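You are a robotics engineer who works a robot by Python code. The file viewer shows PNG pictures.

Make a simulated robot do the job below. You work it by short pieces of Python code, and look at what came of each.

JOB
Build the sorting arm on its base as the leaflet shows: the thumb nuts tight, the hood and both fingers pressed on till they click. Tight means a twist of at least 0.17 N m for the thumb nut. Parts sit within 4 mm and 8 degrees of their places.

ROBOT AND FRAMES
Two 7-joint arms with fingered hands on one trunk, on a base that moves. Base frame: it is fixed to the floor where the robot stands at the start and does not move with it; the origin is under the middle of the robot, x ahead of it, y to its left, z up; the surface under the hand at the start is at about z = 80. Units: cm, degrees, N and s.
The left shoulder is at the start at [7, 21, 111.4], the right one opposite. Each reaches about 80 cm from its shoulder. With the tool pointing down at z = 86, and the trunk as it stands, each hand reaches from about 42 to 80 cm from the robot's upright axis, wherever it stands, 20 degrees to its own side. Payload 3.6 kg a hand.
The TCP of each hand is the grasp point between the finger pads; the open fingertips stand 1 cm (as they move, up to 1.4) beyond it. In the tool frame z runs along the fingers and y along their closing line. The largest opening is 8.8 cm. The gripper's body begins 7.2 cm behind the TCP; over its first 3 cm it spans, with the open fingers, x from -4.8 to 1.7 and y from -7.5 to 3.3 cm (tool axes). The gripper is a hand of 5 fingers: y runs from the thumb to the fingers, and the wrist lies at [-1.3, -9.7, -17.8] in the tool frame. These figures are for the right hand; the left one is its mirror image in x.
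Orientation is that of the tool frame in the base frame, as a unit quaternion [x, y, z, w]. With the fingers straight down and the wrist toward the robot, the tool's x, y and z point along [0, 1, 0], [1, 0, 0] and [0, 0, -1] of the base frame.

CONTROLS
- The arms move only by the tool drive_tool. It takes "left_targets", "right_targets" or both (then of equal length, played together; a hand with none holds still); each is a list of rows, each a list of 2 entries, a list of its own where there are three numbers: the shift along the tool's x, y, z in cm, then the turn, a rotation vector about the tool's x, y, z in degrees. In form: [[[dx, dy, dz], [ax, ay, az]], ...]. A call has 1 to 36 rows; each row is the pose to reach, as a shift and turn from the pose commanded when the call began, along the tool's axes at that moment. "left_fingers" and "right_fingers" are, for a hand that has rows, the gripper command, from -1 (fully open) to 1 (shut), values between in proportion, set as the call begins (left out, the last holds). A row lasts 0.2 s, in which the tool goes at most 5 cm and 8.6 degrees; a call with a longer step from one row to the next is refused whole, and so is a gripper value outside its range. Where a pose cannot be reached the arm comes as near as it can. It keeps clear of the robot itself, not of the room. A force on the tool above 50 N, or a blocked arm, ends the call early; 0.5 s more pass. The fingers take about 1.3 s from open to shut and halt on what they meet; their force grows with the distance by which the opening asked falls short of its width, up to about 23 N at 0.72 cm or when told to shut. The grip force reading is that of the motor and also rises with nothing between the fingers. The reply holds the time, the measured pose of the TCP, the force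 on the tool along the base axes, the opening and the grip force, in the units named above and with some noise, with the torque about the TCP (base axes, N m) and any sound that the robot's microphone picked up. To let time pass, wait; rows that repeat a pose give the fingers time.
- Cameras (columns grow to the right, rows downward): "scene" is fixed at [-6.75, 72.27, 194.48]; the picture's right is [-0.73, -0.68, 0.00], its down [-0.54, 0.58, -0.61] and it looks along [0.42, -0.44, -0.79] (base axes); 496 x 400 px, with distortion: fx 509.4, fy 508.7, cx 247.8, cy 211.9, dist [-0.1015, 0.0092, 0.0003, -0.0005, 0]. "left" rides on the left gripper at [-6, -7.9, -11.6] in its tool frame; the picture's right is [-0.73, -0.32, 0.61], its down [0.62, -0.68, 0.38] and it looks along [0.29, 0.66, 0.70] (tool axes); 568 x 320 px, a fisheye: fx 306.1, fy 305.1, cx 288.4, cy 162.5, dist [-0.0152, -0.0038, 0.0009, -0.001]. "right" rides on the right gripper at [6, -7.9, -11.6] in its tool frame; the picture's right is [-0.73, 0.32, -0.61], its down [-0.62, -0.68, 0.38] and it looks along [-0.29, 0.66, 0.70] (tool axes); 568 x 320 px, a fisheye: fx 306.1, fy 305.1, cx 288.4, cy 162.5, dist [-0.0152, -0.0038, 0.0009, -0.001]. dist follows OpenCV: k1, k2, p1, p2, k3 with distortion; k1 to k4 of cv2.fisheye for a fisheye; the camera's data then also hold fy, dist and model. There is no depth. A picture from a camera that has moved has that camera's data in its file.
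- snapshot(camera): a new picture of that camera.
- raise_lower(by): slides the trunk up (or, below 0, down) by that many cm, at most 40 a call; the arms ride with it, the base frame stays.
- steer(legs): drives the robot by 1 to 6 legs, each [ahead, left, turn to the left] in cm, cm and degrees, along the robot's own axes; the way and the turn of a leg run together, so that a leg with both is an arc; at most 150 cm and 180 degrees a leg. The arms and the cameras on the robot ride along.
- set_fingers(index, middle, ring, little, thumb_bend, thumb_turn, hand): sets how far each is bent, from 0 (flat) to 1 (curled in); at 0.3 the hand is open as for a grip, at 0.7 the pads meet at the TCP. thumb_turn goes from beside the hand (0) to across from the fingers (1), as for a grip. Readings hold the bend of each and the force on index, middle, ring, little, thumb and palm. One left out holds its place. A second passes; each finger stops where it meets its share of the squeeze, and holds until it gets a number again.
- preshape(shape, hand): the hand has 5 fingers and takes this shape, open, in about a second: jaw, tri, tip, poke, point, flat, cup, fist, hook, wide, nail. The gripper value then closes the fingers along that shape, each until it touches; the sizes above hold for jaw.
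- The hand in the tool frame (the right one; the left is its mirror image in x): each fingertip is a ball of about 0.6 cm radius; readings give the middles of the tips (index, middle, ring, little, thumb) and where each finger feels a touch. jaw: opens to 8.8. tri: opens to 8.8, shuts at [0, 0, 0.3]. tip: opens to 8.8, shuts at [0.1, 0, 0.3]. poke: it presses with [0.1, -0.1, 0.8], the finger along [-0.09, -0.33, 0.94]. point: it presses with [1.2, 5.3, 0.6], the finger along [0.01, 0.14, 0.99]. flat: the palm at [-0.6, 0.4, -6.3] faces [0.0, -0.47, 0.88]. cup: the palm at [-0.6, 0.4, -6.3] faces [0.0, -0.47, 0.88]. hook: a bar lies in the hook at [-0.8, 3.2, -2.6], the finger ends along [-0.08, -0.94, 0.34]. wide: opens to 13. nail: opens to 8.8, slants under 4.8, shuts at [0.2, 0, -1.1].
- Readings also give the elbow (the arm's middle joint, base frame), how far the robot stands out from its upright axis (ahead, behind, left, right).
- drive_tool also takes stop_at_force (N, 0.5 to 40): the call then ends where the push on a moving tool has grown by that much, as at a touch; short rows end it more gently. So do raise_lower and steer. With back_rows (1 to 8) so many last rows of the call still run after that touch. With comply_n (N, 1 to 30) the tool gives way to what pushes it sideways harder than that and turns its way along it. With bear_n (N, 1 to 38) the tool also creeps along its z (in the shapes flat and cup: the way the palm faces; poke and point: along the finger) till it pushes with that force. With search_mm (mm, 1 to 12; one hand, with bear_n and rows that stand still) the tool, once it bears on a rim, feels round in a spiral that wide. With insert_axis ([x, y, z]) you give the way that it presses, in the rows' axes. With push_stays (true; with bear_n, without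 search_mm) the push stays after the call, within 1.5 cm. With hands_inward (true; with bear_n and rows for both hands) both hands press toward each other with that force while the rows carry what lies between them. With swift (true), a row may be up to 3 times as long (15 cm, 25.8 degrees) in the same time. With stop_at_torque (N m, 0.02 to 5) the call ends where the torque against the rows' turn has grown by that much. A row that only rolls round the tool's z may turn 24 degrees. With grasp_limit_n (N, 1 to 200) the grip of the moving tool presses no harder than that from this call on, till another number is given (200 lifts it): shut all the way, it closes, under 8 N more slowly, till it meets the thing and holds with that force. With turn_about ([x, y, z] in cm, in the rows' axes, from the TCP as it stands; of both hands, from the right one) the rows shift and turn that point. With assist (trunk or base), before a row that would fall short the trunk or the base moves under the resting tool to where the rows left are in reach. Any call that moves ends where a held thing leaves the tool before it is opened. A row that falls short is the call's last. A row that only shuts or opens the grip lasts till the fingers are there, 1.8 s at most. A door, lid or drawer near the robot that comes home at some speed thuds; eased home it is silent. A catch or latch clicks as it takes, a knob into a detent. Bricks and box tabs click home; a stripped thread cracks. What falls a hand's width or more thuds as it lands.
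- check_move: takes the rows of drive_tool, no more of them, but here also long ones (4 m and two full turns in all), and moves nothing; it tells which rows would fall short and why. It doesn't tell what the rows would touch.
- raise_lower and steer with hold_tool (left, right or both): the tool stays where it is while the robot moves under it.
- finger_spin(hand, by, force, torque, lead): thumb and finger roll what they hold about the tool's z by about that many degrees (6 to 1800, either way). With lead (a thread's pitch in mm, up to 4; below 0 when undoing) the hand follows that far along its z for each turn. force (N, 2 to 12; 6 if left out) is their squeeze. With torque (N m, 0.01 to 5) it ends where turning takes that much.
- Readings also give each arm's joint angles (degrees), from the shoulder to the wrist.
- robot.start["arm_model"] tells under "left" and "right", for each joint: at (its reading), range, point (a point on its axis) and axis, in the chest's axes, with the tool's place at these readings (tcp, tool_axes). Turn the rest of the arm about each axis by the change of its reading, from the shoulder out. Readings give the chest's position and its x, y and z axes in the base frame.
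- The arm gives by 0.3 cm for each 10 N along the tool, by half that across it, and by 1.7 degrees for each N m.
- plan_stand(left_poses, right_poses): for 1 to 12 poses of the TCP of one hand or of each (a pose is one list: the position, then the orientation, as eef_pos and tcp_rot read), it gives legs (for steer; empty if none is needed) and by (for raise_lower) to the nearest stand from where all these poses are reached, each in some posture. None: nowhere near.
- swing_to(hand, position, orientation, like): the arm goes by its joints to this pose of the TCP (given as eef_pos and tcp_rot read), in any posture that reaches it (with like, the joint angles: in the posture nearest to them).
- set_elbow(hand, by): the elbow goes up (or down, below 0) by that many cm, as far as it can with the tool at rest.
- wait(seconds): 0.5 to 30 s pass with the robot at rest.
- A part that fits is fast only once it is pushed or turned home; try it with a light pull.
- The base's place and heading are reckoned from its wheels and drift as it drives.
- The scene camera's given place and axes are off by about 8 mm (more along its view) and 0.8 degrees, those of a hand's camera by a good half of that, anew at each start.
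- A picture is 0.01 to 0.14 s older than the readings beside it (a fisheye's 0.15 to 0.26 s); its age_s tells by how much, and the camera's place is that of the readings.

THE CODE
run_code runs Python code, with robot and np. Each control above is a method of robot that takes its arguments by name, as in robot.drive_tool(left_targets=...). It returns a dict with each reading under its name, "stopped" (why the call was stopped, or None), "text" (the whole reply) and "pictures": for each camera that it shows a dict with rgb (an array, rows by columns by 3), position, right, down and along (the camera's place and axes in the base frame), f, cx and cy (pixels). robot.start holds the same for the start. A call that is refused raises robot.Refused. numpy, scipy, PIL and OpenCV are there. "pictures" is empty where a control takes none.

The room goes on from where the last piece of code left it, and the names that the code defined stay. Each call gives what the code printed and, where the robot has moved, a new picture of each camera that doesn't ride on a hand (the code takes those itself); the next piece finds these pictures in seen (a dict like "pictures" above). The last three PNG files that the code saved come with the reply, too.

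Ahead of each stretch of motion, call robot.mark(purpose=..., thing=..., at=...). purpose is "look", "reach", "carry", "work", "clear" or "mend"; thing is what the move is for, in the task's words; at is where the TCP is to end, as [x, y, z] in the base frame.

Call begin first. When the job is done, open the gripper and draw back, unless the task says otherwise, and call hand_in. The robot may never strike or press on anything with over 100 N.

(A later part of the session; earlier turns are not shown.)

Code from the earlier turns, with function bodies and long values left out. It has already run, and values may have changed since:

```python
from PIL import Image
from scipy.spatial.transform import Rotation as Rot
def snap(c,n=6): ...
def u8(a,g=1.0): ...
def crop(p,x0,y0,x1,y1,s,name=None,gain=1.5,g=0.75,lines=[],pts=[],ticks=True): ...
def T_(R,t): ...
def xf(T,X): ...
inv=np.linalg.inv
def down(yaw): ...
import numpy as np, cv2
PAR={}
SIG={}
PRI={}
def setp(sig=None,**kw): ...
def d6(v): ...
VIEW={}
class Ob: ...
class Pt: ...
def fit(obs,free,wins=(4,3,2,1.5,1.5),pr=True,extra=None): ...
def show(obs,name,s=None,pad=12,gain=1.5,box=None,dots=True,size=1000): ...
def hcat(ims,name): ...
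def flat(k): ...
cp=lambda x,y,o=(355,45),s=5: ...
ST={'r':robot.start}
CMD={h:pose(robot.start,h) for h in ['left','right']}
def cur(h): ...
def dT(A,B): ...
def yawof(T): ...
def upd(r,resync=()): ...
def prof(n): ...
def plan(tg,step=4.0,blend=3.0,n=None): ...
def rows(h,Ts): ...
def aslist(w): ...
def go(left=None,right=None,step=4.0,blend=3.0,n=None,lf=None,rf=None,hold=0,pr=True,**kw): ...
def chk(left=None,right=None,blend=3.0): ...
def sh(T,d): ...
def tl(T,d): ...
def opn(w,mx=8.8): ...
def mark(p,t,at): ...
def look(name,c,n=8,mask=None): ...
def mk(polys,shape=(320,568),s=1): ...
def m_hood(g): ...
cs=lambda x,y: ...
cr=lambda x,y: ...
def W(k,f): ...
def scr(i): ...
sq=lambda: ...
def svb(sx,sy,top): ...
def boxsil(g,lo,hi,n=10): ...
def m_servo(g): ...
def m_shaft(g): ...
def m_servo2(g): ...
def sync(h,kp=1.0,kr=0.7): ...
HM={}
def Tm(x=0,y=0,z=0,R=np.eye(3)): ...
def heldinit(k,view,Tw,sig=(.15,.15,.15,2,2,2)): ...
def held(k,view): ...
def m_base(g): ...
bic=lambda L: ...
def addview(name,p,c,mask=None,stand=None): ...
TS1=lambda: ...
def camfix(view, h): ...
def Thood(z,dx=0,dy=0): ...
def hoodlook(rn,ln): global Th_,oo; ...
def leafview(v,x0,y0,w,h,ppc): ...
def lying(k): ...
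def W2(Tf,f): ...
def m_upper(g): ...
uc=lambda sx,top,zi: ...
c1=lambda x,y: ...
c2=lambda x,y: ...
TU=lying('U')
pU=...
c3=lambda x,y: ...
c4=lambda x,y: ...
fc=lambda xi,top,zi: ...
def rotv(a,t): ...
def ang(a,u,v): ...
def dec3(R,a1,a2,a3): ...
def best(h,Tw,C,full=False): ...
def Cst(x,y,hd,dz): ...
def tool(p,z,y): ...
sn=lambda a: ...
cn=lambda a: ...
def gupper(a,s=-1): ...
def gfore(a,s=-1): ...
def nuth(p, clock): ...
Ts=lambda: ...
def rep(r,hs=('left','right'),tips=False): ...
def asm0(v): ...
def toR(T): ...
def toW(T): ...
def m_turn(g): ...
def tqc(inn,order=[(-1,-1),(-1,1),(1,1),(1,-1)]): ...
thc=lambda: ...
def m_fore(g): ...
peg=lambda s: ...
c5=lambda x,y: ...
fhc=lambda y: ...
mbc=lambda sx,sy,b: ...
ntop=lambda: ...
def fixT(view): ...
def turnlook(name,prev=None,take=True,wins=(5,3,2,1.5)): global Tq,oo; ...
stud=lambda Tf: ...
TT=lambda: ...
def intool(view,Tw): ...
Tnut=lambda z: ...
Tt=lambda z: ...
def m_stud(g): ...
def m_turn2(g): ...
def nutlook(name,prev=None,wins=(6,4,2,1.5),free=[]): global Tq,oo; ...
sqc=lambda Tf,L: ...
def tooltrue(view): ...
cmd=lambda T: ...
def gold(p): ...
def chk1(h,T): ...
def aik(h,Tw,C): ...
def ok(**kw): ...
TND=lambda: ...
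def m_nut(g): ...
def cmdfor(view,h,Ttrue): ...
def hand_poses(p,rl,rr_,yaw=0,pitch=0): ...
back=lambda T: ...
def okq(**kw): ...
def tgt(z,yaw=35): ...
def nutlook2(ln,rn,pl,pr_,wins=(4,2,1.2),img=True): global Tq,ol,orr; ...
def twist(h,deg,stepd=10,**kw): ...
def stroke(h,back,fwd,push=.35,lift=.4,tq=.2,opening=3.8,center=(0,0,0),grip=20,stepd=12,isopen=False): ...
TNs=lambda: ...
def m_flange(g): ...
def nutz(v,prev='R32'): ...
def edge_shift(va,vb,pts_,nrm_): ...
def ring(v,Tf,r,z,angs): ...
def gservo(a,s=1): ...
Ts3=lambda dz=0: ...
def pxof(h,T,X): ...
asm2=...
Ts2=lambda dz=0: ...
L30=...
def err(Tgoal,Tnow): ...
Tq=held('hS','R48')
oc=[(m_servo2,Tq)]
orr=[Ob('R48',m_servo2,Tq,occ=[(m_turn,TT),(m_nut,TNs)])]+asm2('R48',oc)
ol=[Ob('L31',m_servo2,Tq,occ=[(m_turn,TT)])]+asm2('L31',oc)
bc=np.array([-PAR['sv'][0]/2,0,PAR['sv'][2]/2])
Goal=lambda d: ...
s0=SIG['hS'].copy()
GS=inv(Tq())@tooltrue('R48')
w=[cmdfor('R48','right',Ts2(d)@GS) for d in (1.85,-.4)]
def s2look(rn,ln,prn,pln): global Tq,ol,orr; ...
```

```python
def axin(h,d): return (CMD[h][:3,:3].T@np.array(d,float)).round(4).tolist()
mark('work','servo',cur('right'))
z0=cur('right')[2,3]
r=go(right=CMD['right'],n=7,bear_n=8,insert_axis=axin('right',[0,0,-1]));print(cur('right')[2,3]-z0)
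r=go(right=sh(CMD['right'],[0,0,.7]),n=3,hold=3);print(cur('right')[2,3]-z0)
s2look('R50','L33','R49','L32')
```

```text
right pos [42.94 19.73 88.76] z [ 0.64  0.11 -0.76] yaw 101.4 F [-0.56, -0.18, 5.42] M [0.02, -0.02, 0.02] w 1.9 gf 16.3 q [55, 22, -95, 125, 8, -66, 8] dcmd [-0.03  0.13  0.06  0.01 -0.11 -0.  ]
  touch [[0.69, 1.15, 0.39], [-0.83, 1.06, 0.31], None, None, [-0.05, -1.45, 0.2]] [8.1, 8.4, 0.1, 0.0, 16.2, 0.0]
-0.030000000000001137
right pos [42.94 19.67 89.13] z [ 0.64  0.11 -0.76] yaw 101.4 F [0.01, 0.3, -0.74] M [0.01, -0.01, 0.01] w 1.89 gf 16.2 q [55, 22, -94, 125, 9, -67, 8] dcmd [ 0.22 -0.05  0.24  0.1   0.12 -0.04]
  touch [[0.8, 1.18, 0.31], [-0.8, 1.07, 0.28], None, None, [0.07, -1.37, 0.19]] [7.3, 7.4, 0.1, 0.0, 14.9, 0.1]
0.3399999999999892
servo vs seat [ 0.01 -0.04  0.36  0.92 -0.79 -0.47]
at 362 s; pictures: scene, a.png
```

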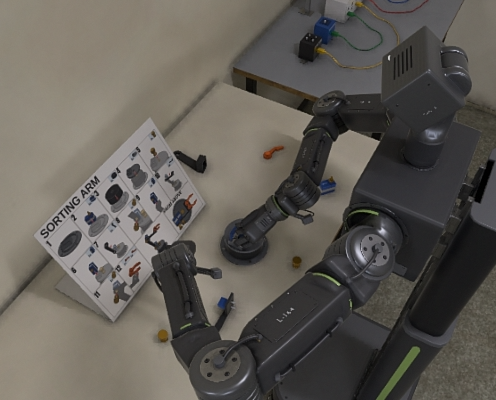

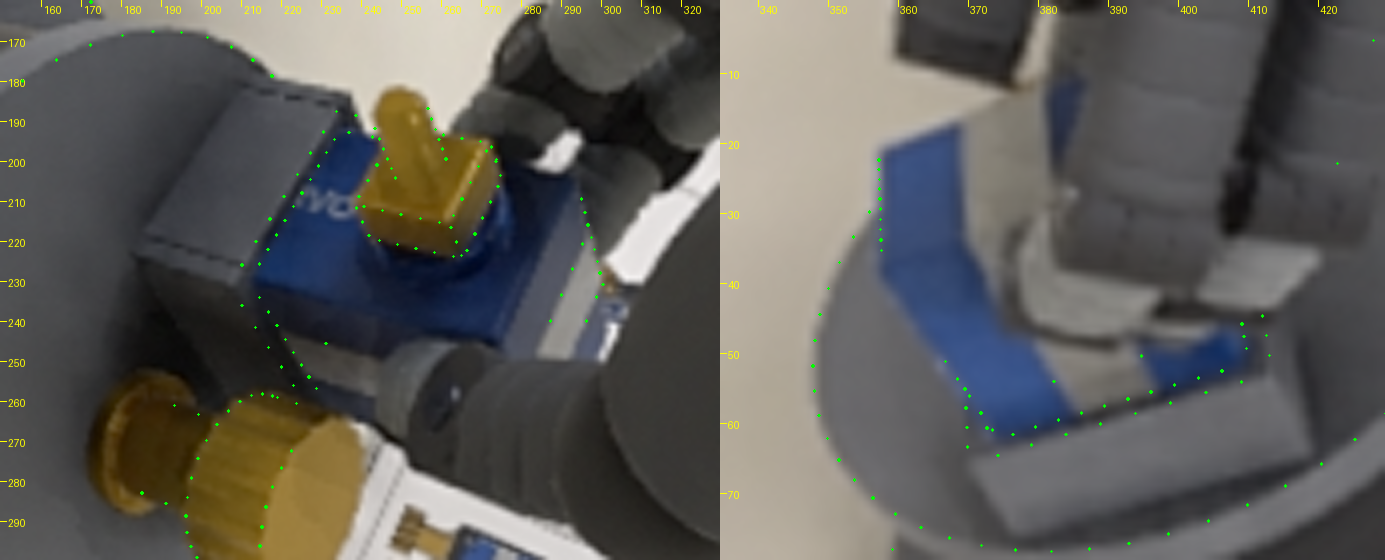

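```python
r=go(right=CMD['right'],n=12,bear_n=18,insert_axis=axin('right',[0,0,-1]),rf=1.0,grasp_limit_n=23);print(cur('right')[2,3]-z0,r['right_force'])
s2look('R51','L34','R49','L32')
```

```text
right pos [42.82 19.72 88.65] z [ 0.64  0.12 -0.76] yaw 101.3 F [0.01, 0.21, 14.56] M [0.04, -0.04, -0.05] w 1.85 gf 23.0 q [54, 22, -95, 124, 7, -66, 8] dcmd [ 0.62  0.03  0.54 -0.22 -0.29  0.32]
  touch [[0.58, 1.07, 0.32], [-0.75, 1.08, 0.3], None, None, [-0.1, -1.46, 0.2]] [11.1, 12.5, 0.0, 0.1, 23.4, 0.0]
-0.14000000000000057 [-0.1, 0.6, 17.5]
servo vs seat [-0.08 -0.04 -0.31 -0.8  -1.94  0.71]
at 365 s; pictures: scene, a.png
```

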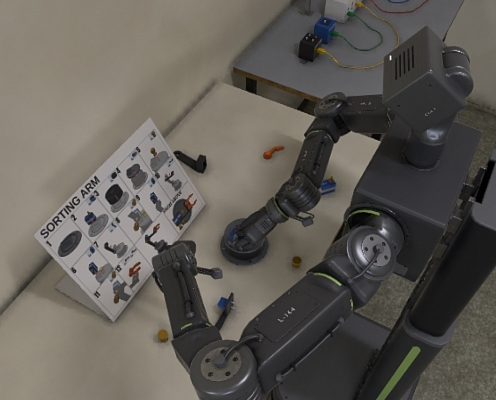

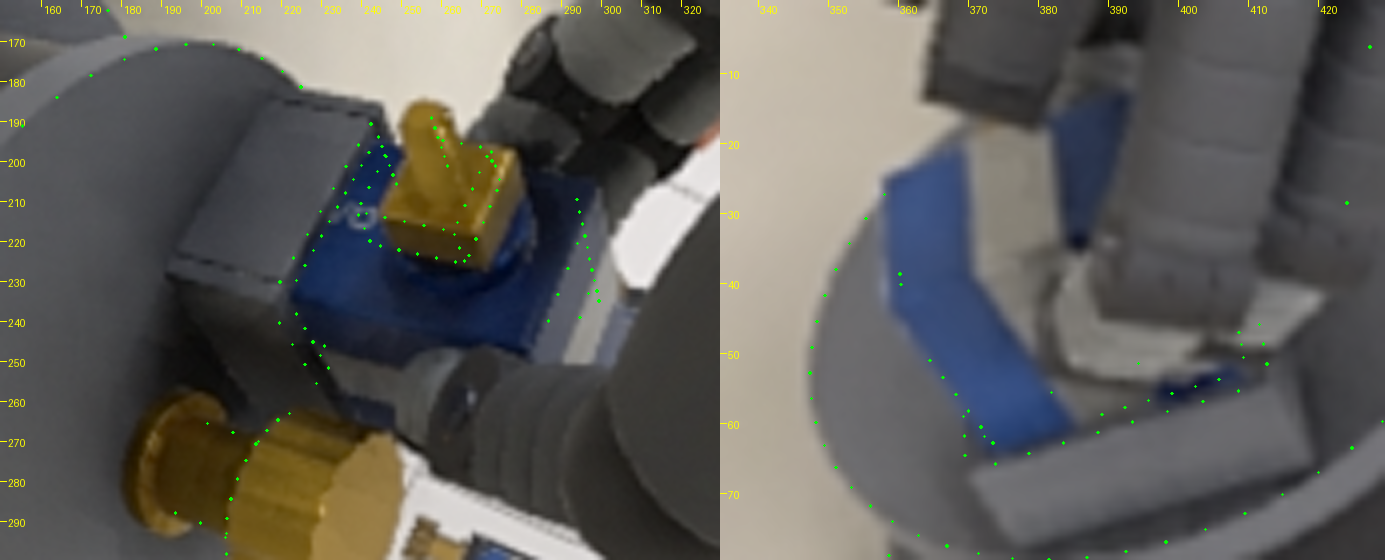

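```python
r=go(right=sh(CMD['right'],[0,0,1.15]),n=4,hold=3);print(cur('right')[2,3]-z0)
s2look('R52','L35','R49','L32')
```

```text
right pos [43.06 19.56 89.09] z [ 0.64  0.11 -0.76] yaw 101.5 F [0.26, -0.63, -1.96] M [-0.02, -0.02, 0.08] w 1.77 gf 22.9 q [55, 22, -94, 125, 9, -66, 8] dcmd [ 0.31 -0.19  0.67  0.28  0.41 -0.46]
  touch [[0.63, 1.24, 0.34], [-0.66, 1.13, 0.27], None, None, [0.14, -1.39, 0.29]] [9.8, 10.3, 0.0, 0.1, 20.7, 0.1]
0.29999999999999716
servo vs seat [ 0.01 -0.01  0.22  0.52 -0.75 -0.69]
at 367 s; pictures: scene, a.png
```

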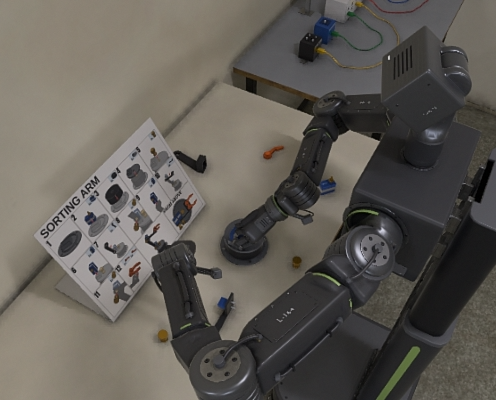

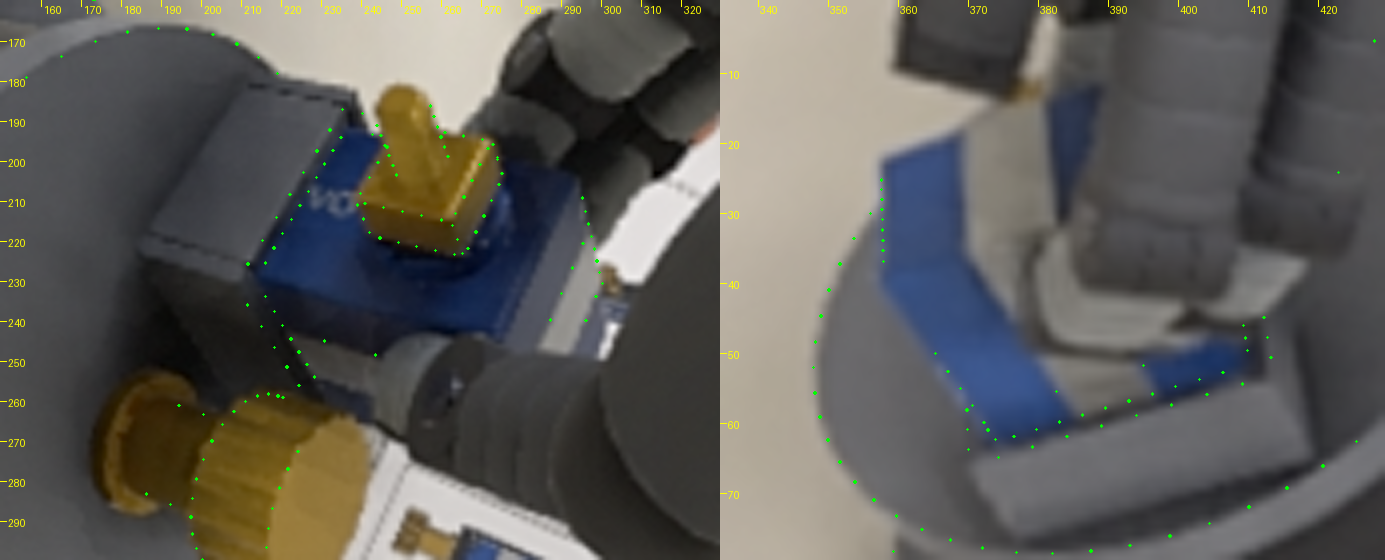

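```python
r=go(right=CMD['right'],n=7,bear_n=8,insert_axis=axin('right',[0,0,-1]));print(cur('right')[2,3]-z0)
mark('clear','servo',sh(cur('right'),[0,0,6]))
go(right=sh(CMD['right'],[0,0,.4]),n=1,hold=3,rf=opn(3.5))
s2look('R53','L36','R49','L32')
setp([.15,.15,.2,3,3,3],s2=np.zeros(6));TS2=lambda:Ts2()@d6(PAR['s2'])
oc=[(m_servo2,TS2)];VIEW['R53']['mask']=HM['right']|HM['right2']
orr=[Ob('R53',m_servo2,TS2,occ=[(m_turn,TT),(m_nut,TNs)])]+asm2('R53',oc);ol=[Ob('L36',m_servo2,TS2,occ=[(m_turn,TT)])]+asm2('L36',oc)
fit(orr+ol,['v_R53','v_L36','s2','tseat'],wins=(4,3,2,1.2));print(err(Ts2(),TS2()))
hcat([show(orr,None,box=(150,160,330,300),s=4),show(ol,None,box=(335,0,430,80),s=7)],'a.png')
```

```text
right pos [43.   19.71 88.82] z [ 0.64  0.12 -0.76] yaw 101.6 F [0.3, -0.19, 5.17] M [-0.03, 0.02, 0.05] w 1.77 gf 22.9 q [55, 22, -94, 125, 8, -66, 8] dcmd [ 0.19  0.16  0.18 -0.19 -0.28  0.06]
  touch [[0.59, 1.25, 0.21], [-0.61, 1.08, 0.33], None, None, [0.15, -1.48, 0.2]] [10.4, 11.3, 0.0, 0.1, 22.0, 0.1]
0.029999999999986926
right pos [42.88 19.67 88.89] z [ 0.64  0.11 -0.76] yaw 101.3 F [0.02, 0.14, 0.36] M [0.0, 0.01, 0.02] w 3.56 gf 0.1 q [55, 22, -94, 125, 8, -66, 8] dcmd [ 0.31 -0.01  0.17  0.18  0.15  0.19]
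servo vs seat [ 0.    0.    0.08  0.54 -0.57 -0.42]
R53:57/0.22 R53:45/0.28 R53:25/0.16 R53:39/0.47 L36:15/0.07 L36:58/0.13 L36:36/0.27 L36:0/0.00
  s2 [ 0.07  0.02 -0.   -0.28 -0.33  0.58] +- [0.04 0.05 0.04 0.8  0.49 0.89]
  tseat [-0.   -0.01  4.26 -0.03  0.24 -2.  ] +- [0.01 0.02 0.02 0.22 0.23 0.55]
[-0.02  0.01  0.07  0.31 -0.59 -0.28]
at 370 s; pictures: scene, a.png
```

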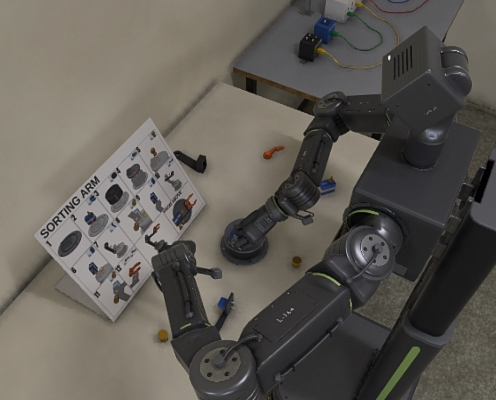

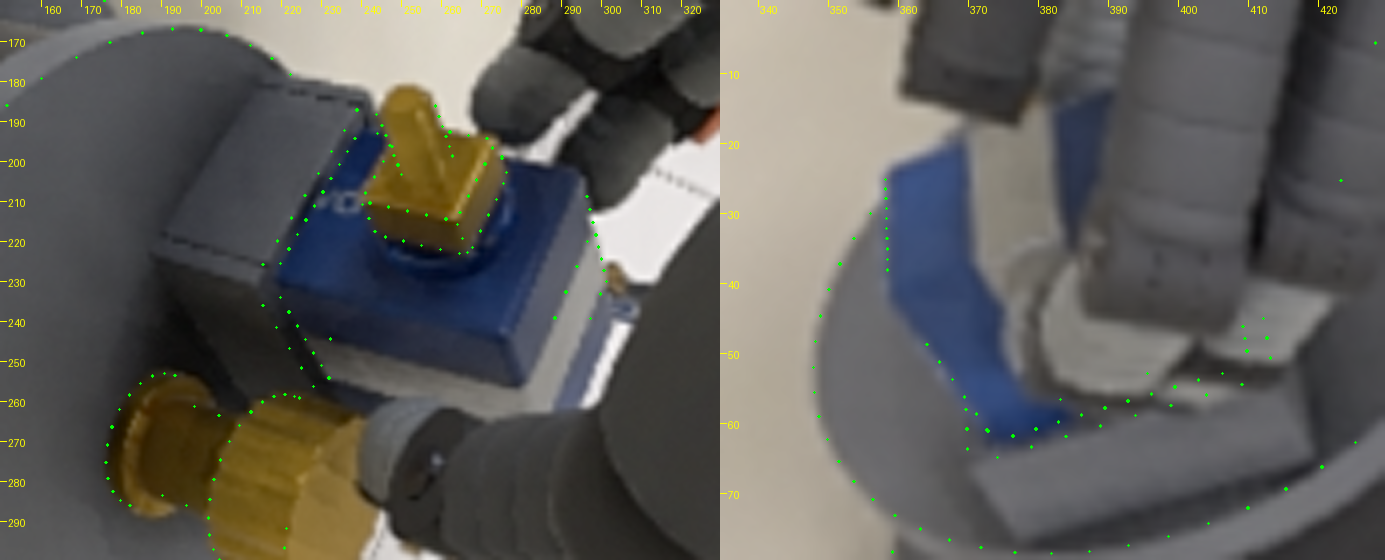

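```python
mark('clear','servo',sh(cur('right'),[0,0,10]))
r=upd(robot.raise_lower(by=10),['left','right']);rep(r);print(r['trunk travel left (down, up)'])
aU=52
def gupper(a,s=-1):
    z=np.array([0,-cn(a),-sn(a)]);return tool(np.array([PAR['up'][0],2.5,(PAR['up'][3]+PAR['up'][4])/2])-.28*z,z,[s,0,0])
Tg=toR(TU()@gupper(aU));pre=sh(tl(Tg,[0,0,-3]),[0,0,4.5])
Tn=toR(T_(down(-90),flat('N1')()[:3,3]+[0,0,2.6]))
wr=[sh(CMD['right'],[4,-12,0]),pre];wl=[toR(T_(down(-80),Tm(-12,-13,14)[:3,3])),sh(Tn,[0,0,5])]
print(okq(right=wr+[Tg],blend=4),okq(left=wl+[Tn],right=wr+[Tg],blend=4))
```

```text
left pos [ 42.58  36.83 104.28] z [ 0.01 -0.   -1.  ] yaw -45.0 F [0.1, -0.1, -0.8] M [-0.04, 0.0, -0.05] w 4.39 gf 0.1 q [113, 79, -132, 123, 98, -36, -23] dcmd [-0. -0.  0.  0.  0. -0.]
right pos [42.94 19.68 98.81] z [ 0.64  0.11 -0.76] yaw 101.3 F [-0.1, 0.4, -1.1] M [0.01, 0.02, 0.0] w 3.53 gf 0.0 q [55, 22, -94, 125, 8, -66, 8] dcmd [ 0.  0. -0. -0.  0.  0.]
[-83.9, 10.1]
True True
at 371 s; pictures: scene
```

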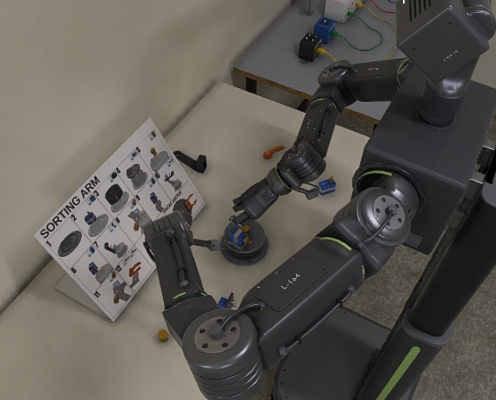

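```python
upd(robot.preshape(shape='tri',hand='left'))
mark('reach','upper arm and thumb nut',Tg)
r=go(left=wl,right=wr,blend=4,lf=opn(4.2),rf=opn(5.4),hold=1)
R54=look('R54','right',mask=HM['right']);L37=look('L37','left',mask=HM['left'])
oU1=Ob('R54',m_upper,TU);oN1=Ob('L37',m_nut,flat('N1'))
show([oU1],'a.png',box=(140,130,360,320),s=6,gain=2)
show([oN1]+asm2('L37'),'b.png',box=(0,0,568,320),s=2)
```

```text
left pos [30.06 12.33 87.71] z [ 0. -0. -1.] yaw -89.8 F [0.5, 1.1, 0.6] M [0.01, -0.03, 0.0] w 4.13 gf 0.0 q [62, 42, -116, 126, 51, -33, -10] dcmd [-0.01 -0.07  0.16 -0.3   0.11 -0.11]
right pos [70.14  4.24 89.34] z [ 0.71  0.35 -0.62] yaw 116.2 F [0.0, -0.3, 0.1] M [0.04, -0.02, -0.01] w 5.31 gf 0.1 q [69, 38, -112, 71, 19, 17, -10] dcmd [-0.08  0.01  0.   -0.15  0.05 -0.4 ]
at 376 s; pictures: scene, a.png, b.png
```

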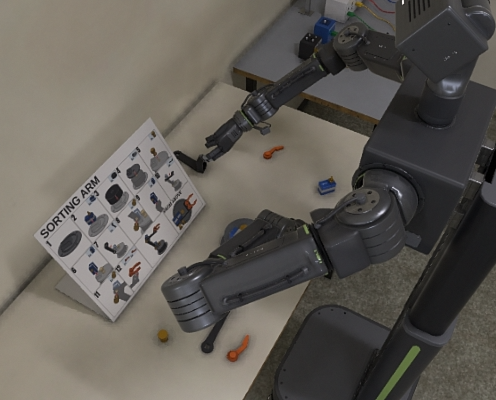

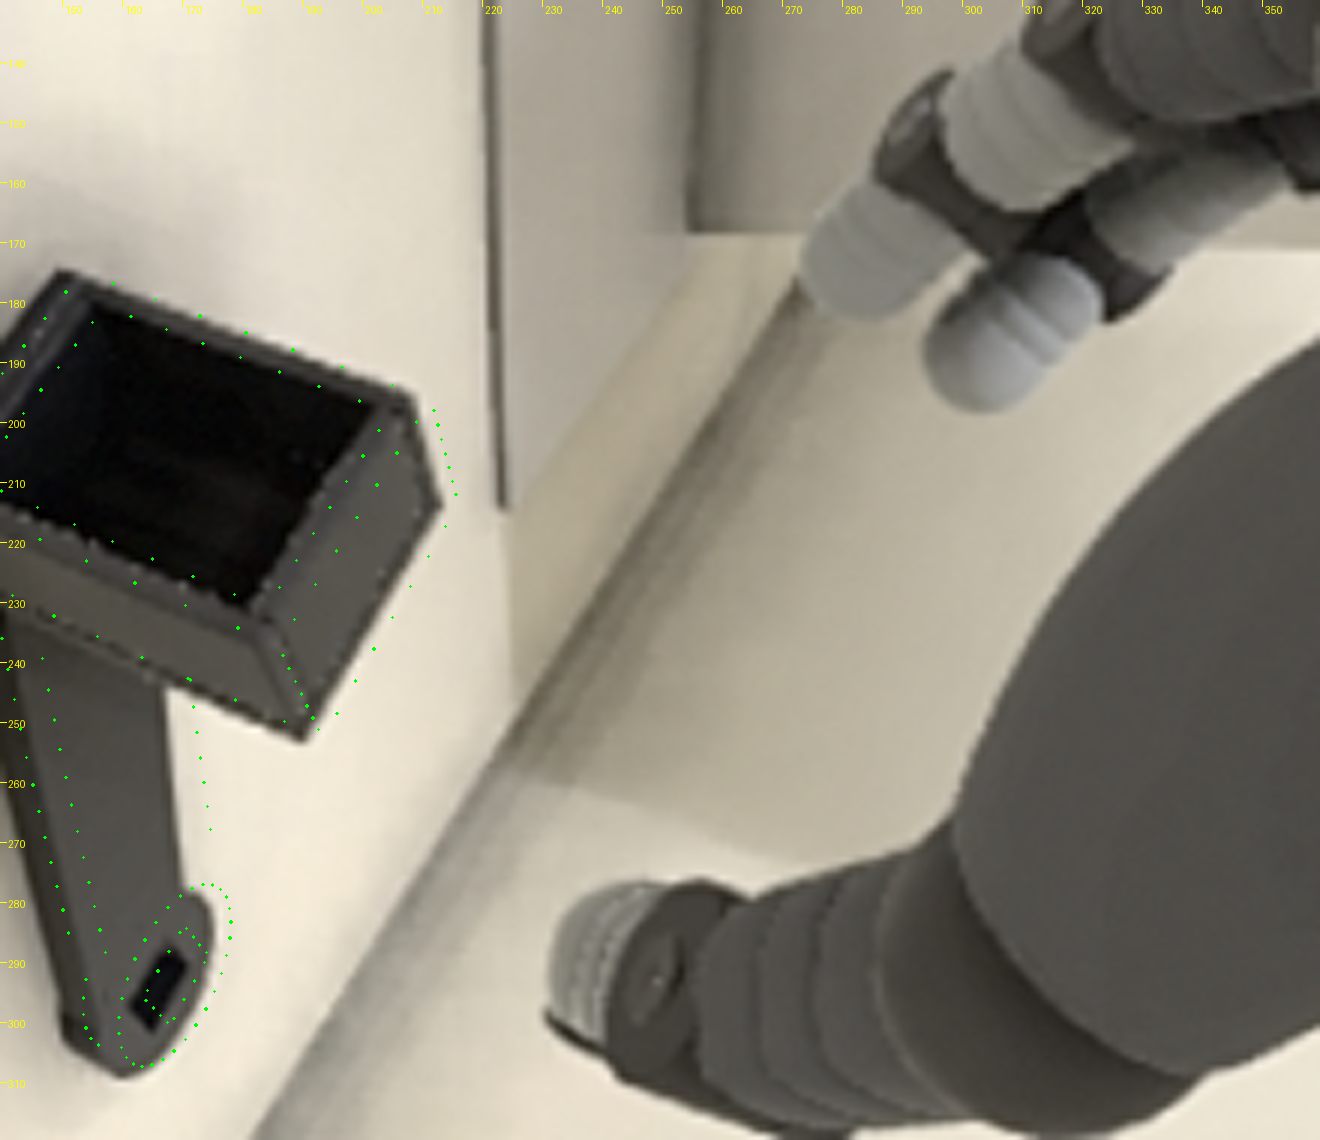

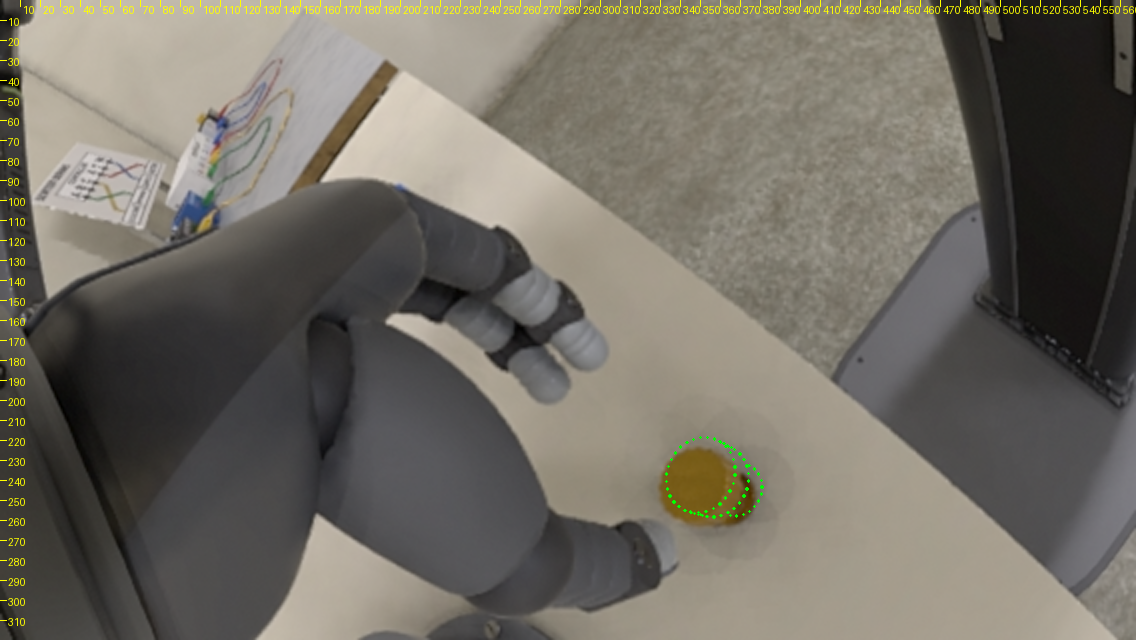

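```python
crop(R54,115,165,225,318,8,'a.png',gain=2.6)
pp=[Pt('L37',W('N1',ntop),[346.5,241])];fit(pp,['N1'],wins=(1,),pr=False);PRI['N1']=PAR['N1'].copy();fit([oN1],['N1','v_L37'],wins=(3,2,1.2));print(PAR['v_L37'])
```

```text
L37:63/0.25
  N1 [30.74 12.17  0.  ] +- [0.12 0.12 0.  ]
[-0.03 -0.02 -0.04  0.03 -0.02 -0.01]
at 376 s; pictures: a.png
```

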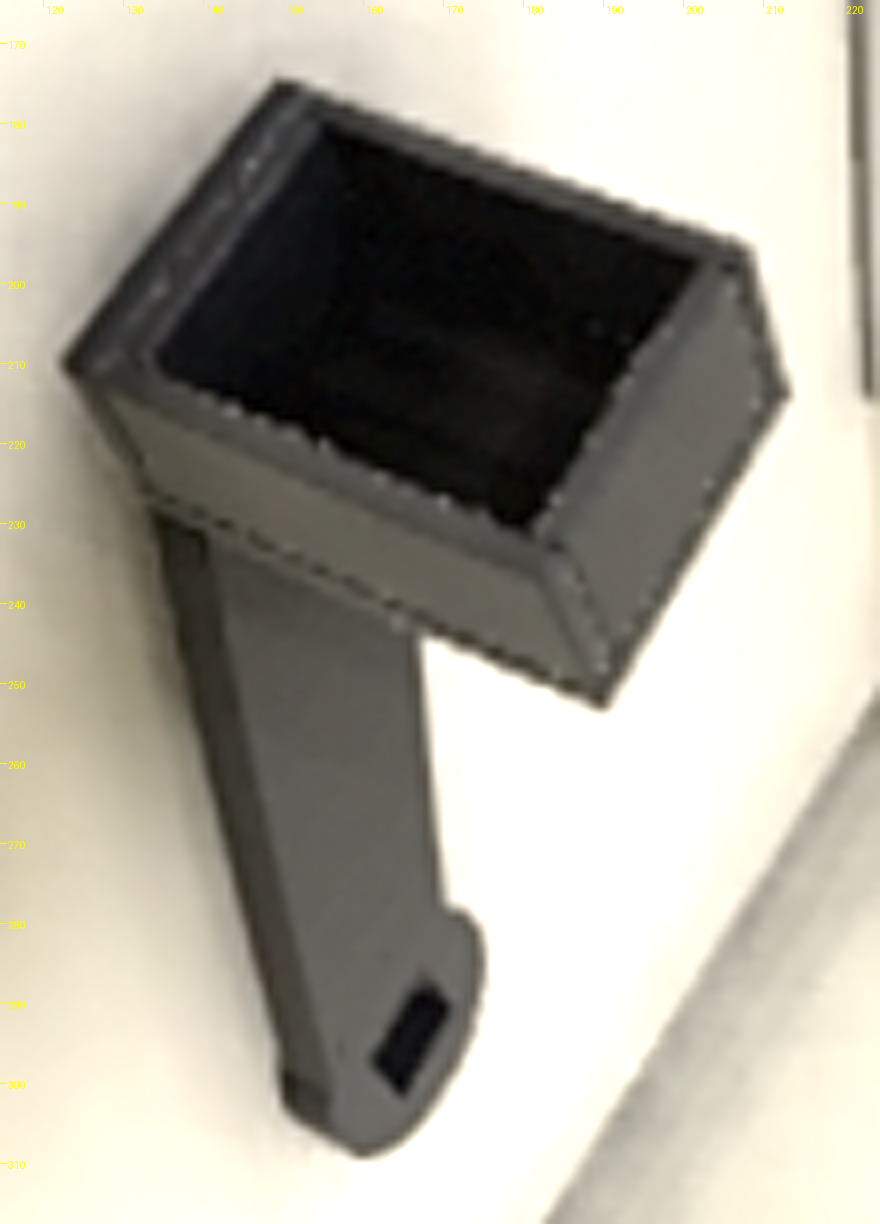

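```python
setp(.4,ub=[-1.2,1.2,-1.3,1.3])   # bar edges: x at z=0 (left,right), offsets from the pocket middle at z0
def m_upper(g):
    R,t,a,b=PAR['uh'];cx,w,D,z0,z1,wl=PAR['up'];ub=PAR['ub']
    g.cyl([0,0,0],R,0,t,ax='y',n=36,ns=0);g.rect([-a,-a],[a,a],t,'y',4);g.rect([-a,-a],[a,a],0,'y',4)
    boxsil(g,[cx-w,0,z0],[cx+w,D,z1],8);g.rect([cx-w+wl,PAR['uy'][0]],[cx+w-wl,D-wl],z1,n=7)
    ex=lambda i,z:ub[i]+(cx+ub[2+i]-ub[i])*z/z0
    for i in (0,1):
        for y in (0,t): g.seg([ex(i,1.3),y,1.3],[ex(i,z0-.4),y,z0-.4],12)
    for z in np.arange(.9,z0,.25): g.solid([ex(0,z-.13)+.0,0,z-.14],[ex(1,z+.13)-.0,t,z+.14])
c6=lambda x,y:cp(x,y,(115,165),8)
ui=lambda sx,far:(lambda:[PAR['up'][0]+sx*(PAR['up'][1]-PAR['up'][5]),(PAR['up'][2]-PAR['up'][5]) if far else PAR['uy'][0],PAR['up'][4]])
uhc=lambda y:(lambda:[[sx*PAR['uh'][2],PAR['uh'][1]*y,sz*PAR['uh'][2]] for sx,sz in [(-1,1),(-1,-1),(1,-1),(1,1)]])
pU2=[Pt('R54',W2(TU,f),c6(*q)) for f,q in [(uc(-1,0,1),(280,76)),(uc(-1,1,1),(752,245)),(uc(-1,1,0),(793,395)),(uc(1,1,0),(605,713)),(uc(1,0,1),(60,368)),(ui(-1,0),(322,125)),(ui(-1,1),(703,263)),(ui(1,1),(528,532)),(ui(1,0),(152,368))]]
pU2+=[Pt('R54',W2(TU,uhc(1)),[c6(425,975),c6(452,1003),c6(403,1098),c6(371,1063)])]
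for k in ('U','up','uh','uy'): PRI[k]=PAR[k].copy()
SIG['v_R54']*=1.5;SIG['uh']=np.array([.1,.05,.03,.1]);PRI['uh'][:3]=[1.47,.6,.6]
fit(pU2+pU,['U','up','uh','uy','v_R54'],wins=(1,1),pr=False)
oU1=Ob('R54',m_upper,TU);oU0=Ob('R0',m_upper,TU)
fit(pU2+pU+[oU1,oU0],['U','up','uh','uy','ub','v_R54','v_R0'],wins=(3,2,1.2));print(PAR['v_R54'])
sync('left');sync('right')
Tg=TU()@gupper(aU);Tc=cmdfor('R54','right',Tg);Tn=tl(T_(down(-90),flat('N1')()[:3,3]+[0,0,2.6]),[0,.08,0]);Tl=cmdfor('L37','left',Tn)
wr=[sh(tl(Tc,[0,0,-1]),[0,0,2]),Tc];wl=[sh(Tl,[0,0,2.5]),Tl]
if ok(left=wl,right=wr,blend=1):
    r=go(left=wl,right=wr,step=1.6,blend=1,hold=1,rf=opn(5.0),lf=opn(3.8))
    R55=look('R55','right',mask=HM['right']);L38=look('L38','left',mask=HM['left']);PAR['v_R55']=PAR['v_R54'].copy();SIG['v_R55']*=1.5;SIG['v_L38']*=1.5
    o=Ob('R55',m_upper,TU);o2=Ob('L38',m_nut,flat('N1'));fit([o,o2],['v_R55','v_L38'],wins=(6,4,2,1.2))
    print('right vs grasp',dT(Tg,tooltrue('R55')),'nut in left',intool('L38',flat('N1')())[:3,3])
    hcat([show([oU1],None,size=600,gain=2),show([o],None,size=700,gain=2,pad=25),show([o2],None,size=400)],'a.png')
```

```text
R54:2/0.06 R54:2/0.14 R54:2/0.24 R54:2/0.12 R54:2/0.34 R54:2/0.31 R54:2/0.31 R54:2/0.21 R54:2/0.45 R54:8/0.21 R0:2/0.35 R0:2/0.13 R0:2/0.09 R0:2/0.25 R0:2/0.08 S1:2/0.19 S1:2/0.15 S1:2/0.28 S1:2/0.12 R54:156/0.15 R0:142/0.19
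  U [ 82.28   6.28 -64.28] +- [0.1  0.08 0.47]
  up [-3.03  1.54  4.49  8.14 10.07  0.29] +- [0.08 0.01 0.03 0.07 0.06 0.01]
  uh [1.47 0.63 0.58 1.31] +- [0.02 0.03 0.01 0.1 ]
  uy [0.7] +- [0.02]
  ub [-1.    1.44 -1.48  1.55] +- [0.13 0.05 0.17 0.05]
[0.02 0.12 0.23 0.07 0.33 0.17]
left pos [30.4  12.47 82.84] z [-0.    0.01 -1.  ] yaw -89.8 F [-0.6, 0.1, 1.0] M [0.02, 0.02, 0.0] w 3.87 gf 0.1 q [58, 39, -118, 116, 50, -28, -14] dcmd [ 0.16 -0.13 -0.15  0.27 -0.21 -0.02]
right pos [72.11  5.15 82.89] z [ 0.71  0.34 -0.62] yaw 115.7 F [0.3, 0.2, 0.0] M [0.03, 0.02, 0.0] w 4.93 gf 0.0 q [60, 25, -110, 46, 18, 28, -11] dcmd [-0.02  0.06  0.02 -0.26  0.16  0.3 ]
R55:60/0.19 L38:62/0.49
right vs grasp [-0.09  0.03 -0.1   0.03  0.16  0.26] nut in left [0.01 0.04 2.59]
at 378 s; pictures: scene, a.png
```

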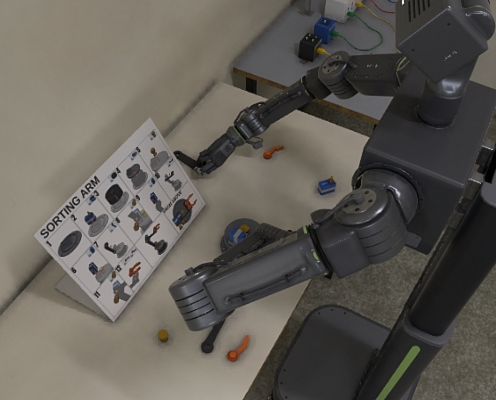

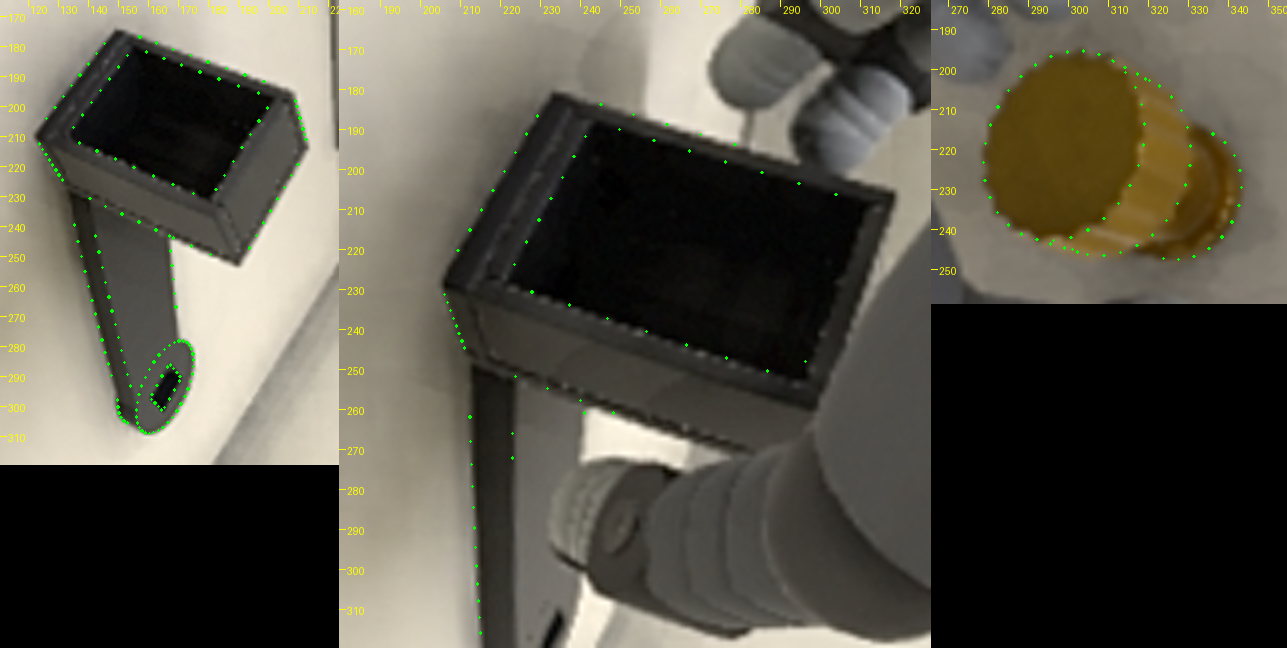

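```python
a=Image.fromarray(u8(VIEW['R55']['rgb']*1.3,.8));b=Image.fromarray(u8(VIEW['L38']['rgb']*1.3,.8))
hcat([a,b],'a.png')
p=snap('scene',4);Image.fromarray(u8(p['rgb']*1.2,.8)).resize((992,800),Image.BICUBIC).save('b.png')
I=leafview('R1',0,0,44,31,24)
print(type(I))
(I if hasattr(I,'save') else Image.fromarray(I)).save('c.png')
rep(ST['r'])
```

```text
<class 'PIL.Image.Image'>
left pos [30.4  12.47 82.84] z [-0.    0.01 -1.  ] yaw -89.8 F [-0.6, 0.1, 1.0] M [0.02, 0.02, 0.0] w 3.87 gf 0.1 q [58, 39, -118, 116, 50, -28, -14] dcmd [ 0.16 -0.13 -0.15  0.27 -0.21 -0.02]
right pos [72.11  5.15 82.89] z [ 0.71  0.34 -0.62] yaw 115.7 F [0.3, 0.2, 0.0] M [0.03, 0.02, 0.0] w 4.93 gf 0.0 q [60, 25, -110, 46, 18, 28, -11] dcmd [-0.02  0.06  0.02 -0.26  0.16  0.3 ]
at 378 s; pictures: a.png, b.png, c.png
```

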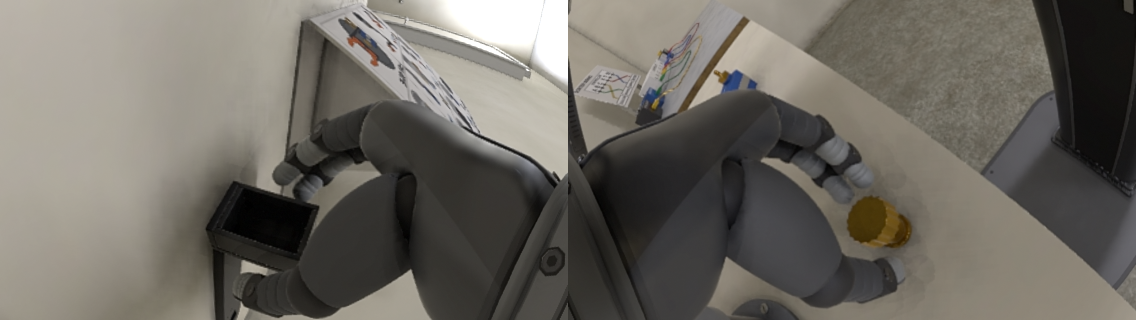

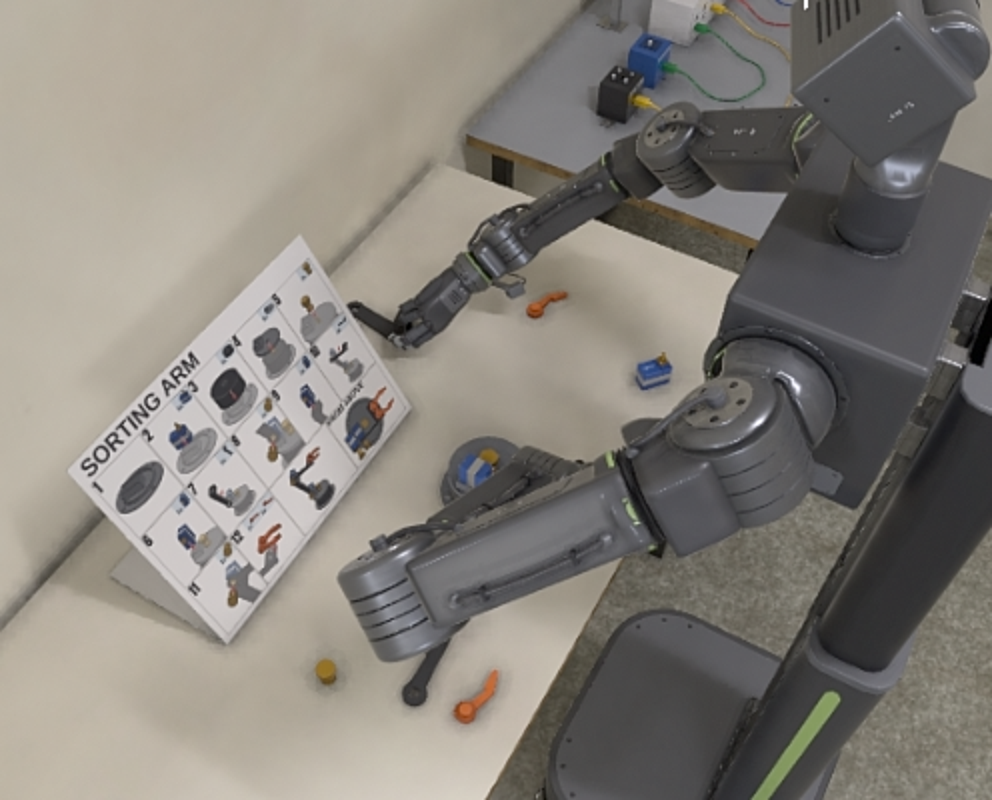

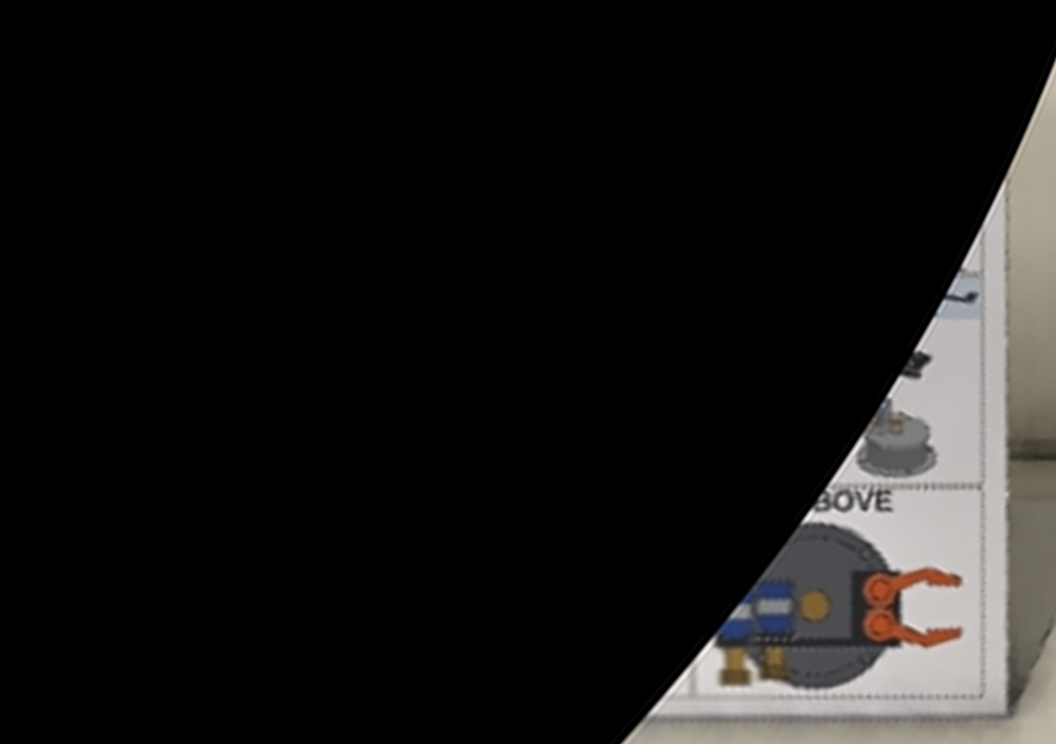

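```python
print(list(VIEW.keys()))
I=leafview('S8',0,0,44,31,24);I.save('a.png')
```

```text
['S0', 'L0', 'R0', 'L1', 'S1', 'L1b', 'L2', 'S2', 'L3', 'L4', 'L5', 'L6', 'S3', 'L7', 'R1', 'L8', 'R2', 'R3', 'R4', 'L9', 'R5', 'L10', 'R6', 'L11', 'R7', 'L12', 'L13', 'R8', 'L14', 'S4', 'R9', 'R10', 'R11', 'R12', 'R13', 'R14', 'R15', 'S5', 'R16', 'R17', 'R18', 'R19', 'R20', 'S6', 'L15', 'S7', 'R21', 'S8', 'R22', 'L16', 'R23', 'R24', 'R25', 'R26', 'L17', 'L18', 'R27', 'L19', 'R28', 'L20', 'R29', 'L21', 'R30', 'L22', 'R31', 'L23', 'R32', 'L24', 'R33', 'R34', 'R35', 'R36', 'R37', 'R38', 'R39', 'L25', 'R40', 'L26', 'L27', 'R41', 'L28', 'R41b', 'R42', 'R43', 'R44', 'L29', 'R45', 'R46', 'R47', 'L30', 'R48', 'L31', 'R49', 'L32', 'R50', 'L33', 'R51', 'L34', 'R52', 'L35', 'R53', 'L36', 'R54', 'L37', 'R55', 'L38']
at 378 s; pictures: a.png
```

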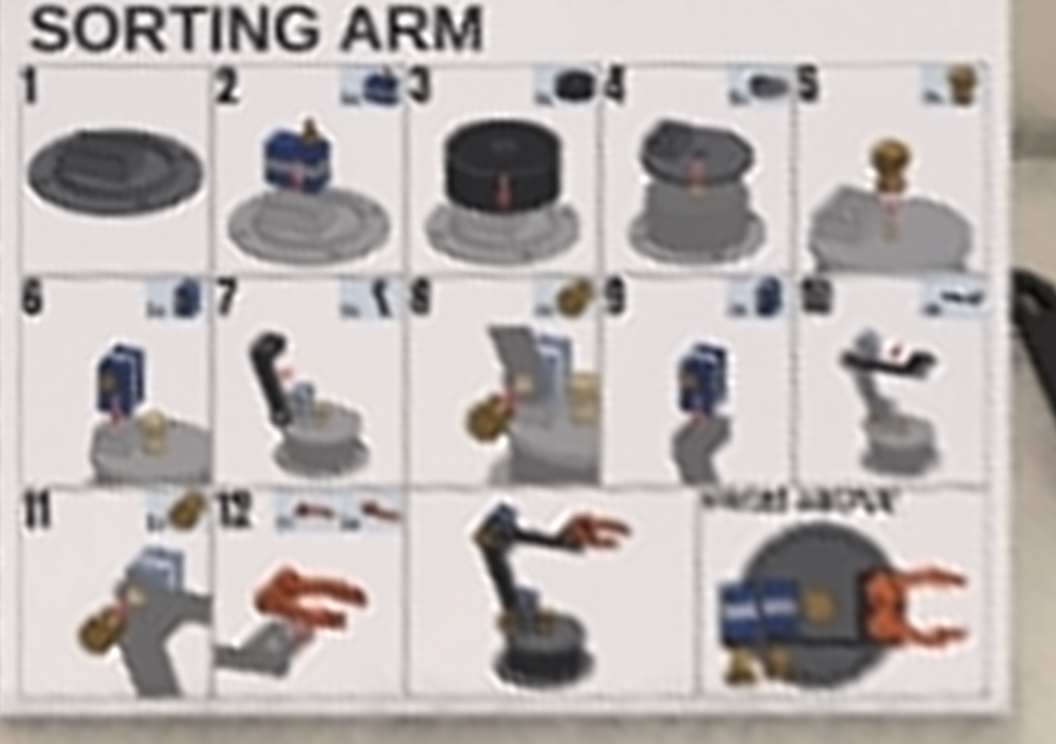

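```python
mark('reach','upper arm and thumb nut',CMD['right'])
r=upd(robot.drive_tool(left_targets=[[[0,0,0],[0,0,0]]],right_targets=[[[0,0,0],[0,0,0]]],left_fingers=1.0,right_fingers=1.0,grasp_limit_n=20))
rep(r,tips=True)
look('R56','right',mask=HM['right3']);look('L39','left',mask=HM['left2'])
a=Image.fromarray(u8(VIEW['R56']['rgb']*1.5,.7)).resize((1136,640),Image.BICUBIC);b=Image.fromarray(u8(VIEW['L39']['rgb']*1.3,.8)).resize((1136,640),Image.BICUBIC)
a.save('a.png');b.save('b.png')
```

```text
left pos [30.45 12.42 82.85] z [-0.    0.01 -1.  ] yaw -89.8 F [0.08, -0.05, 0.11] M [0.04, 0.0, -0.02] w 1.44 gf 19.8 q [58, 39, -118, 116, 50, -28, -14] dcmd [ 0.21 -0.08 -0.16  0.27 -0.21 -0.02]
  touch [[-0.66, 1.03, 0.3], [0.2, 1.03, 0.44], None, None, [0.01, -1.25, 0.18]] [10.2, 13.8, 0.0, 0.0, 19.4, 0.0]
  tips [[-0.86, 1.26, 0.29], [0.48, 1.21, 0.39], [2.09, -0.6, -5.23], [3.0, -0.56, -5.62], [0.04, -1.66, 0.15]]
right pos [72.1   5.18 82.87] z [ 0.71  0.34 -0.62] yaw 115.7 F [0.31, -0.11, 0.04] M [0.01, 0.02, 0.0] w 2.3 gf 19.8 q [60, 25, -110, 46, 18, 28, -11] dcmd [-0.01  0.09  0.04 -0.16  0.18  0.25]
  touch [[0.73, 1.48, 0.38], [-0.85, 1.49, 0.32], None, None, [0.03, -1.7, 0.26]] [9.2, 8.6, 0.0, 0.0, 17.8, 0.0]
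  tips [[0.76, 1.88, 0.29], [-0.8, 1.84, 0.32], [-2.17, -0.61, -5.18], [-3.03, -0.61, -5.72], [0.02, -2.03, 0.18]]
at 380 s; pictures: scene, a.png, b.png
```

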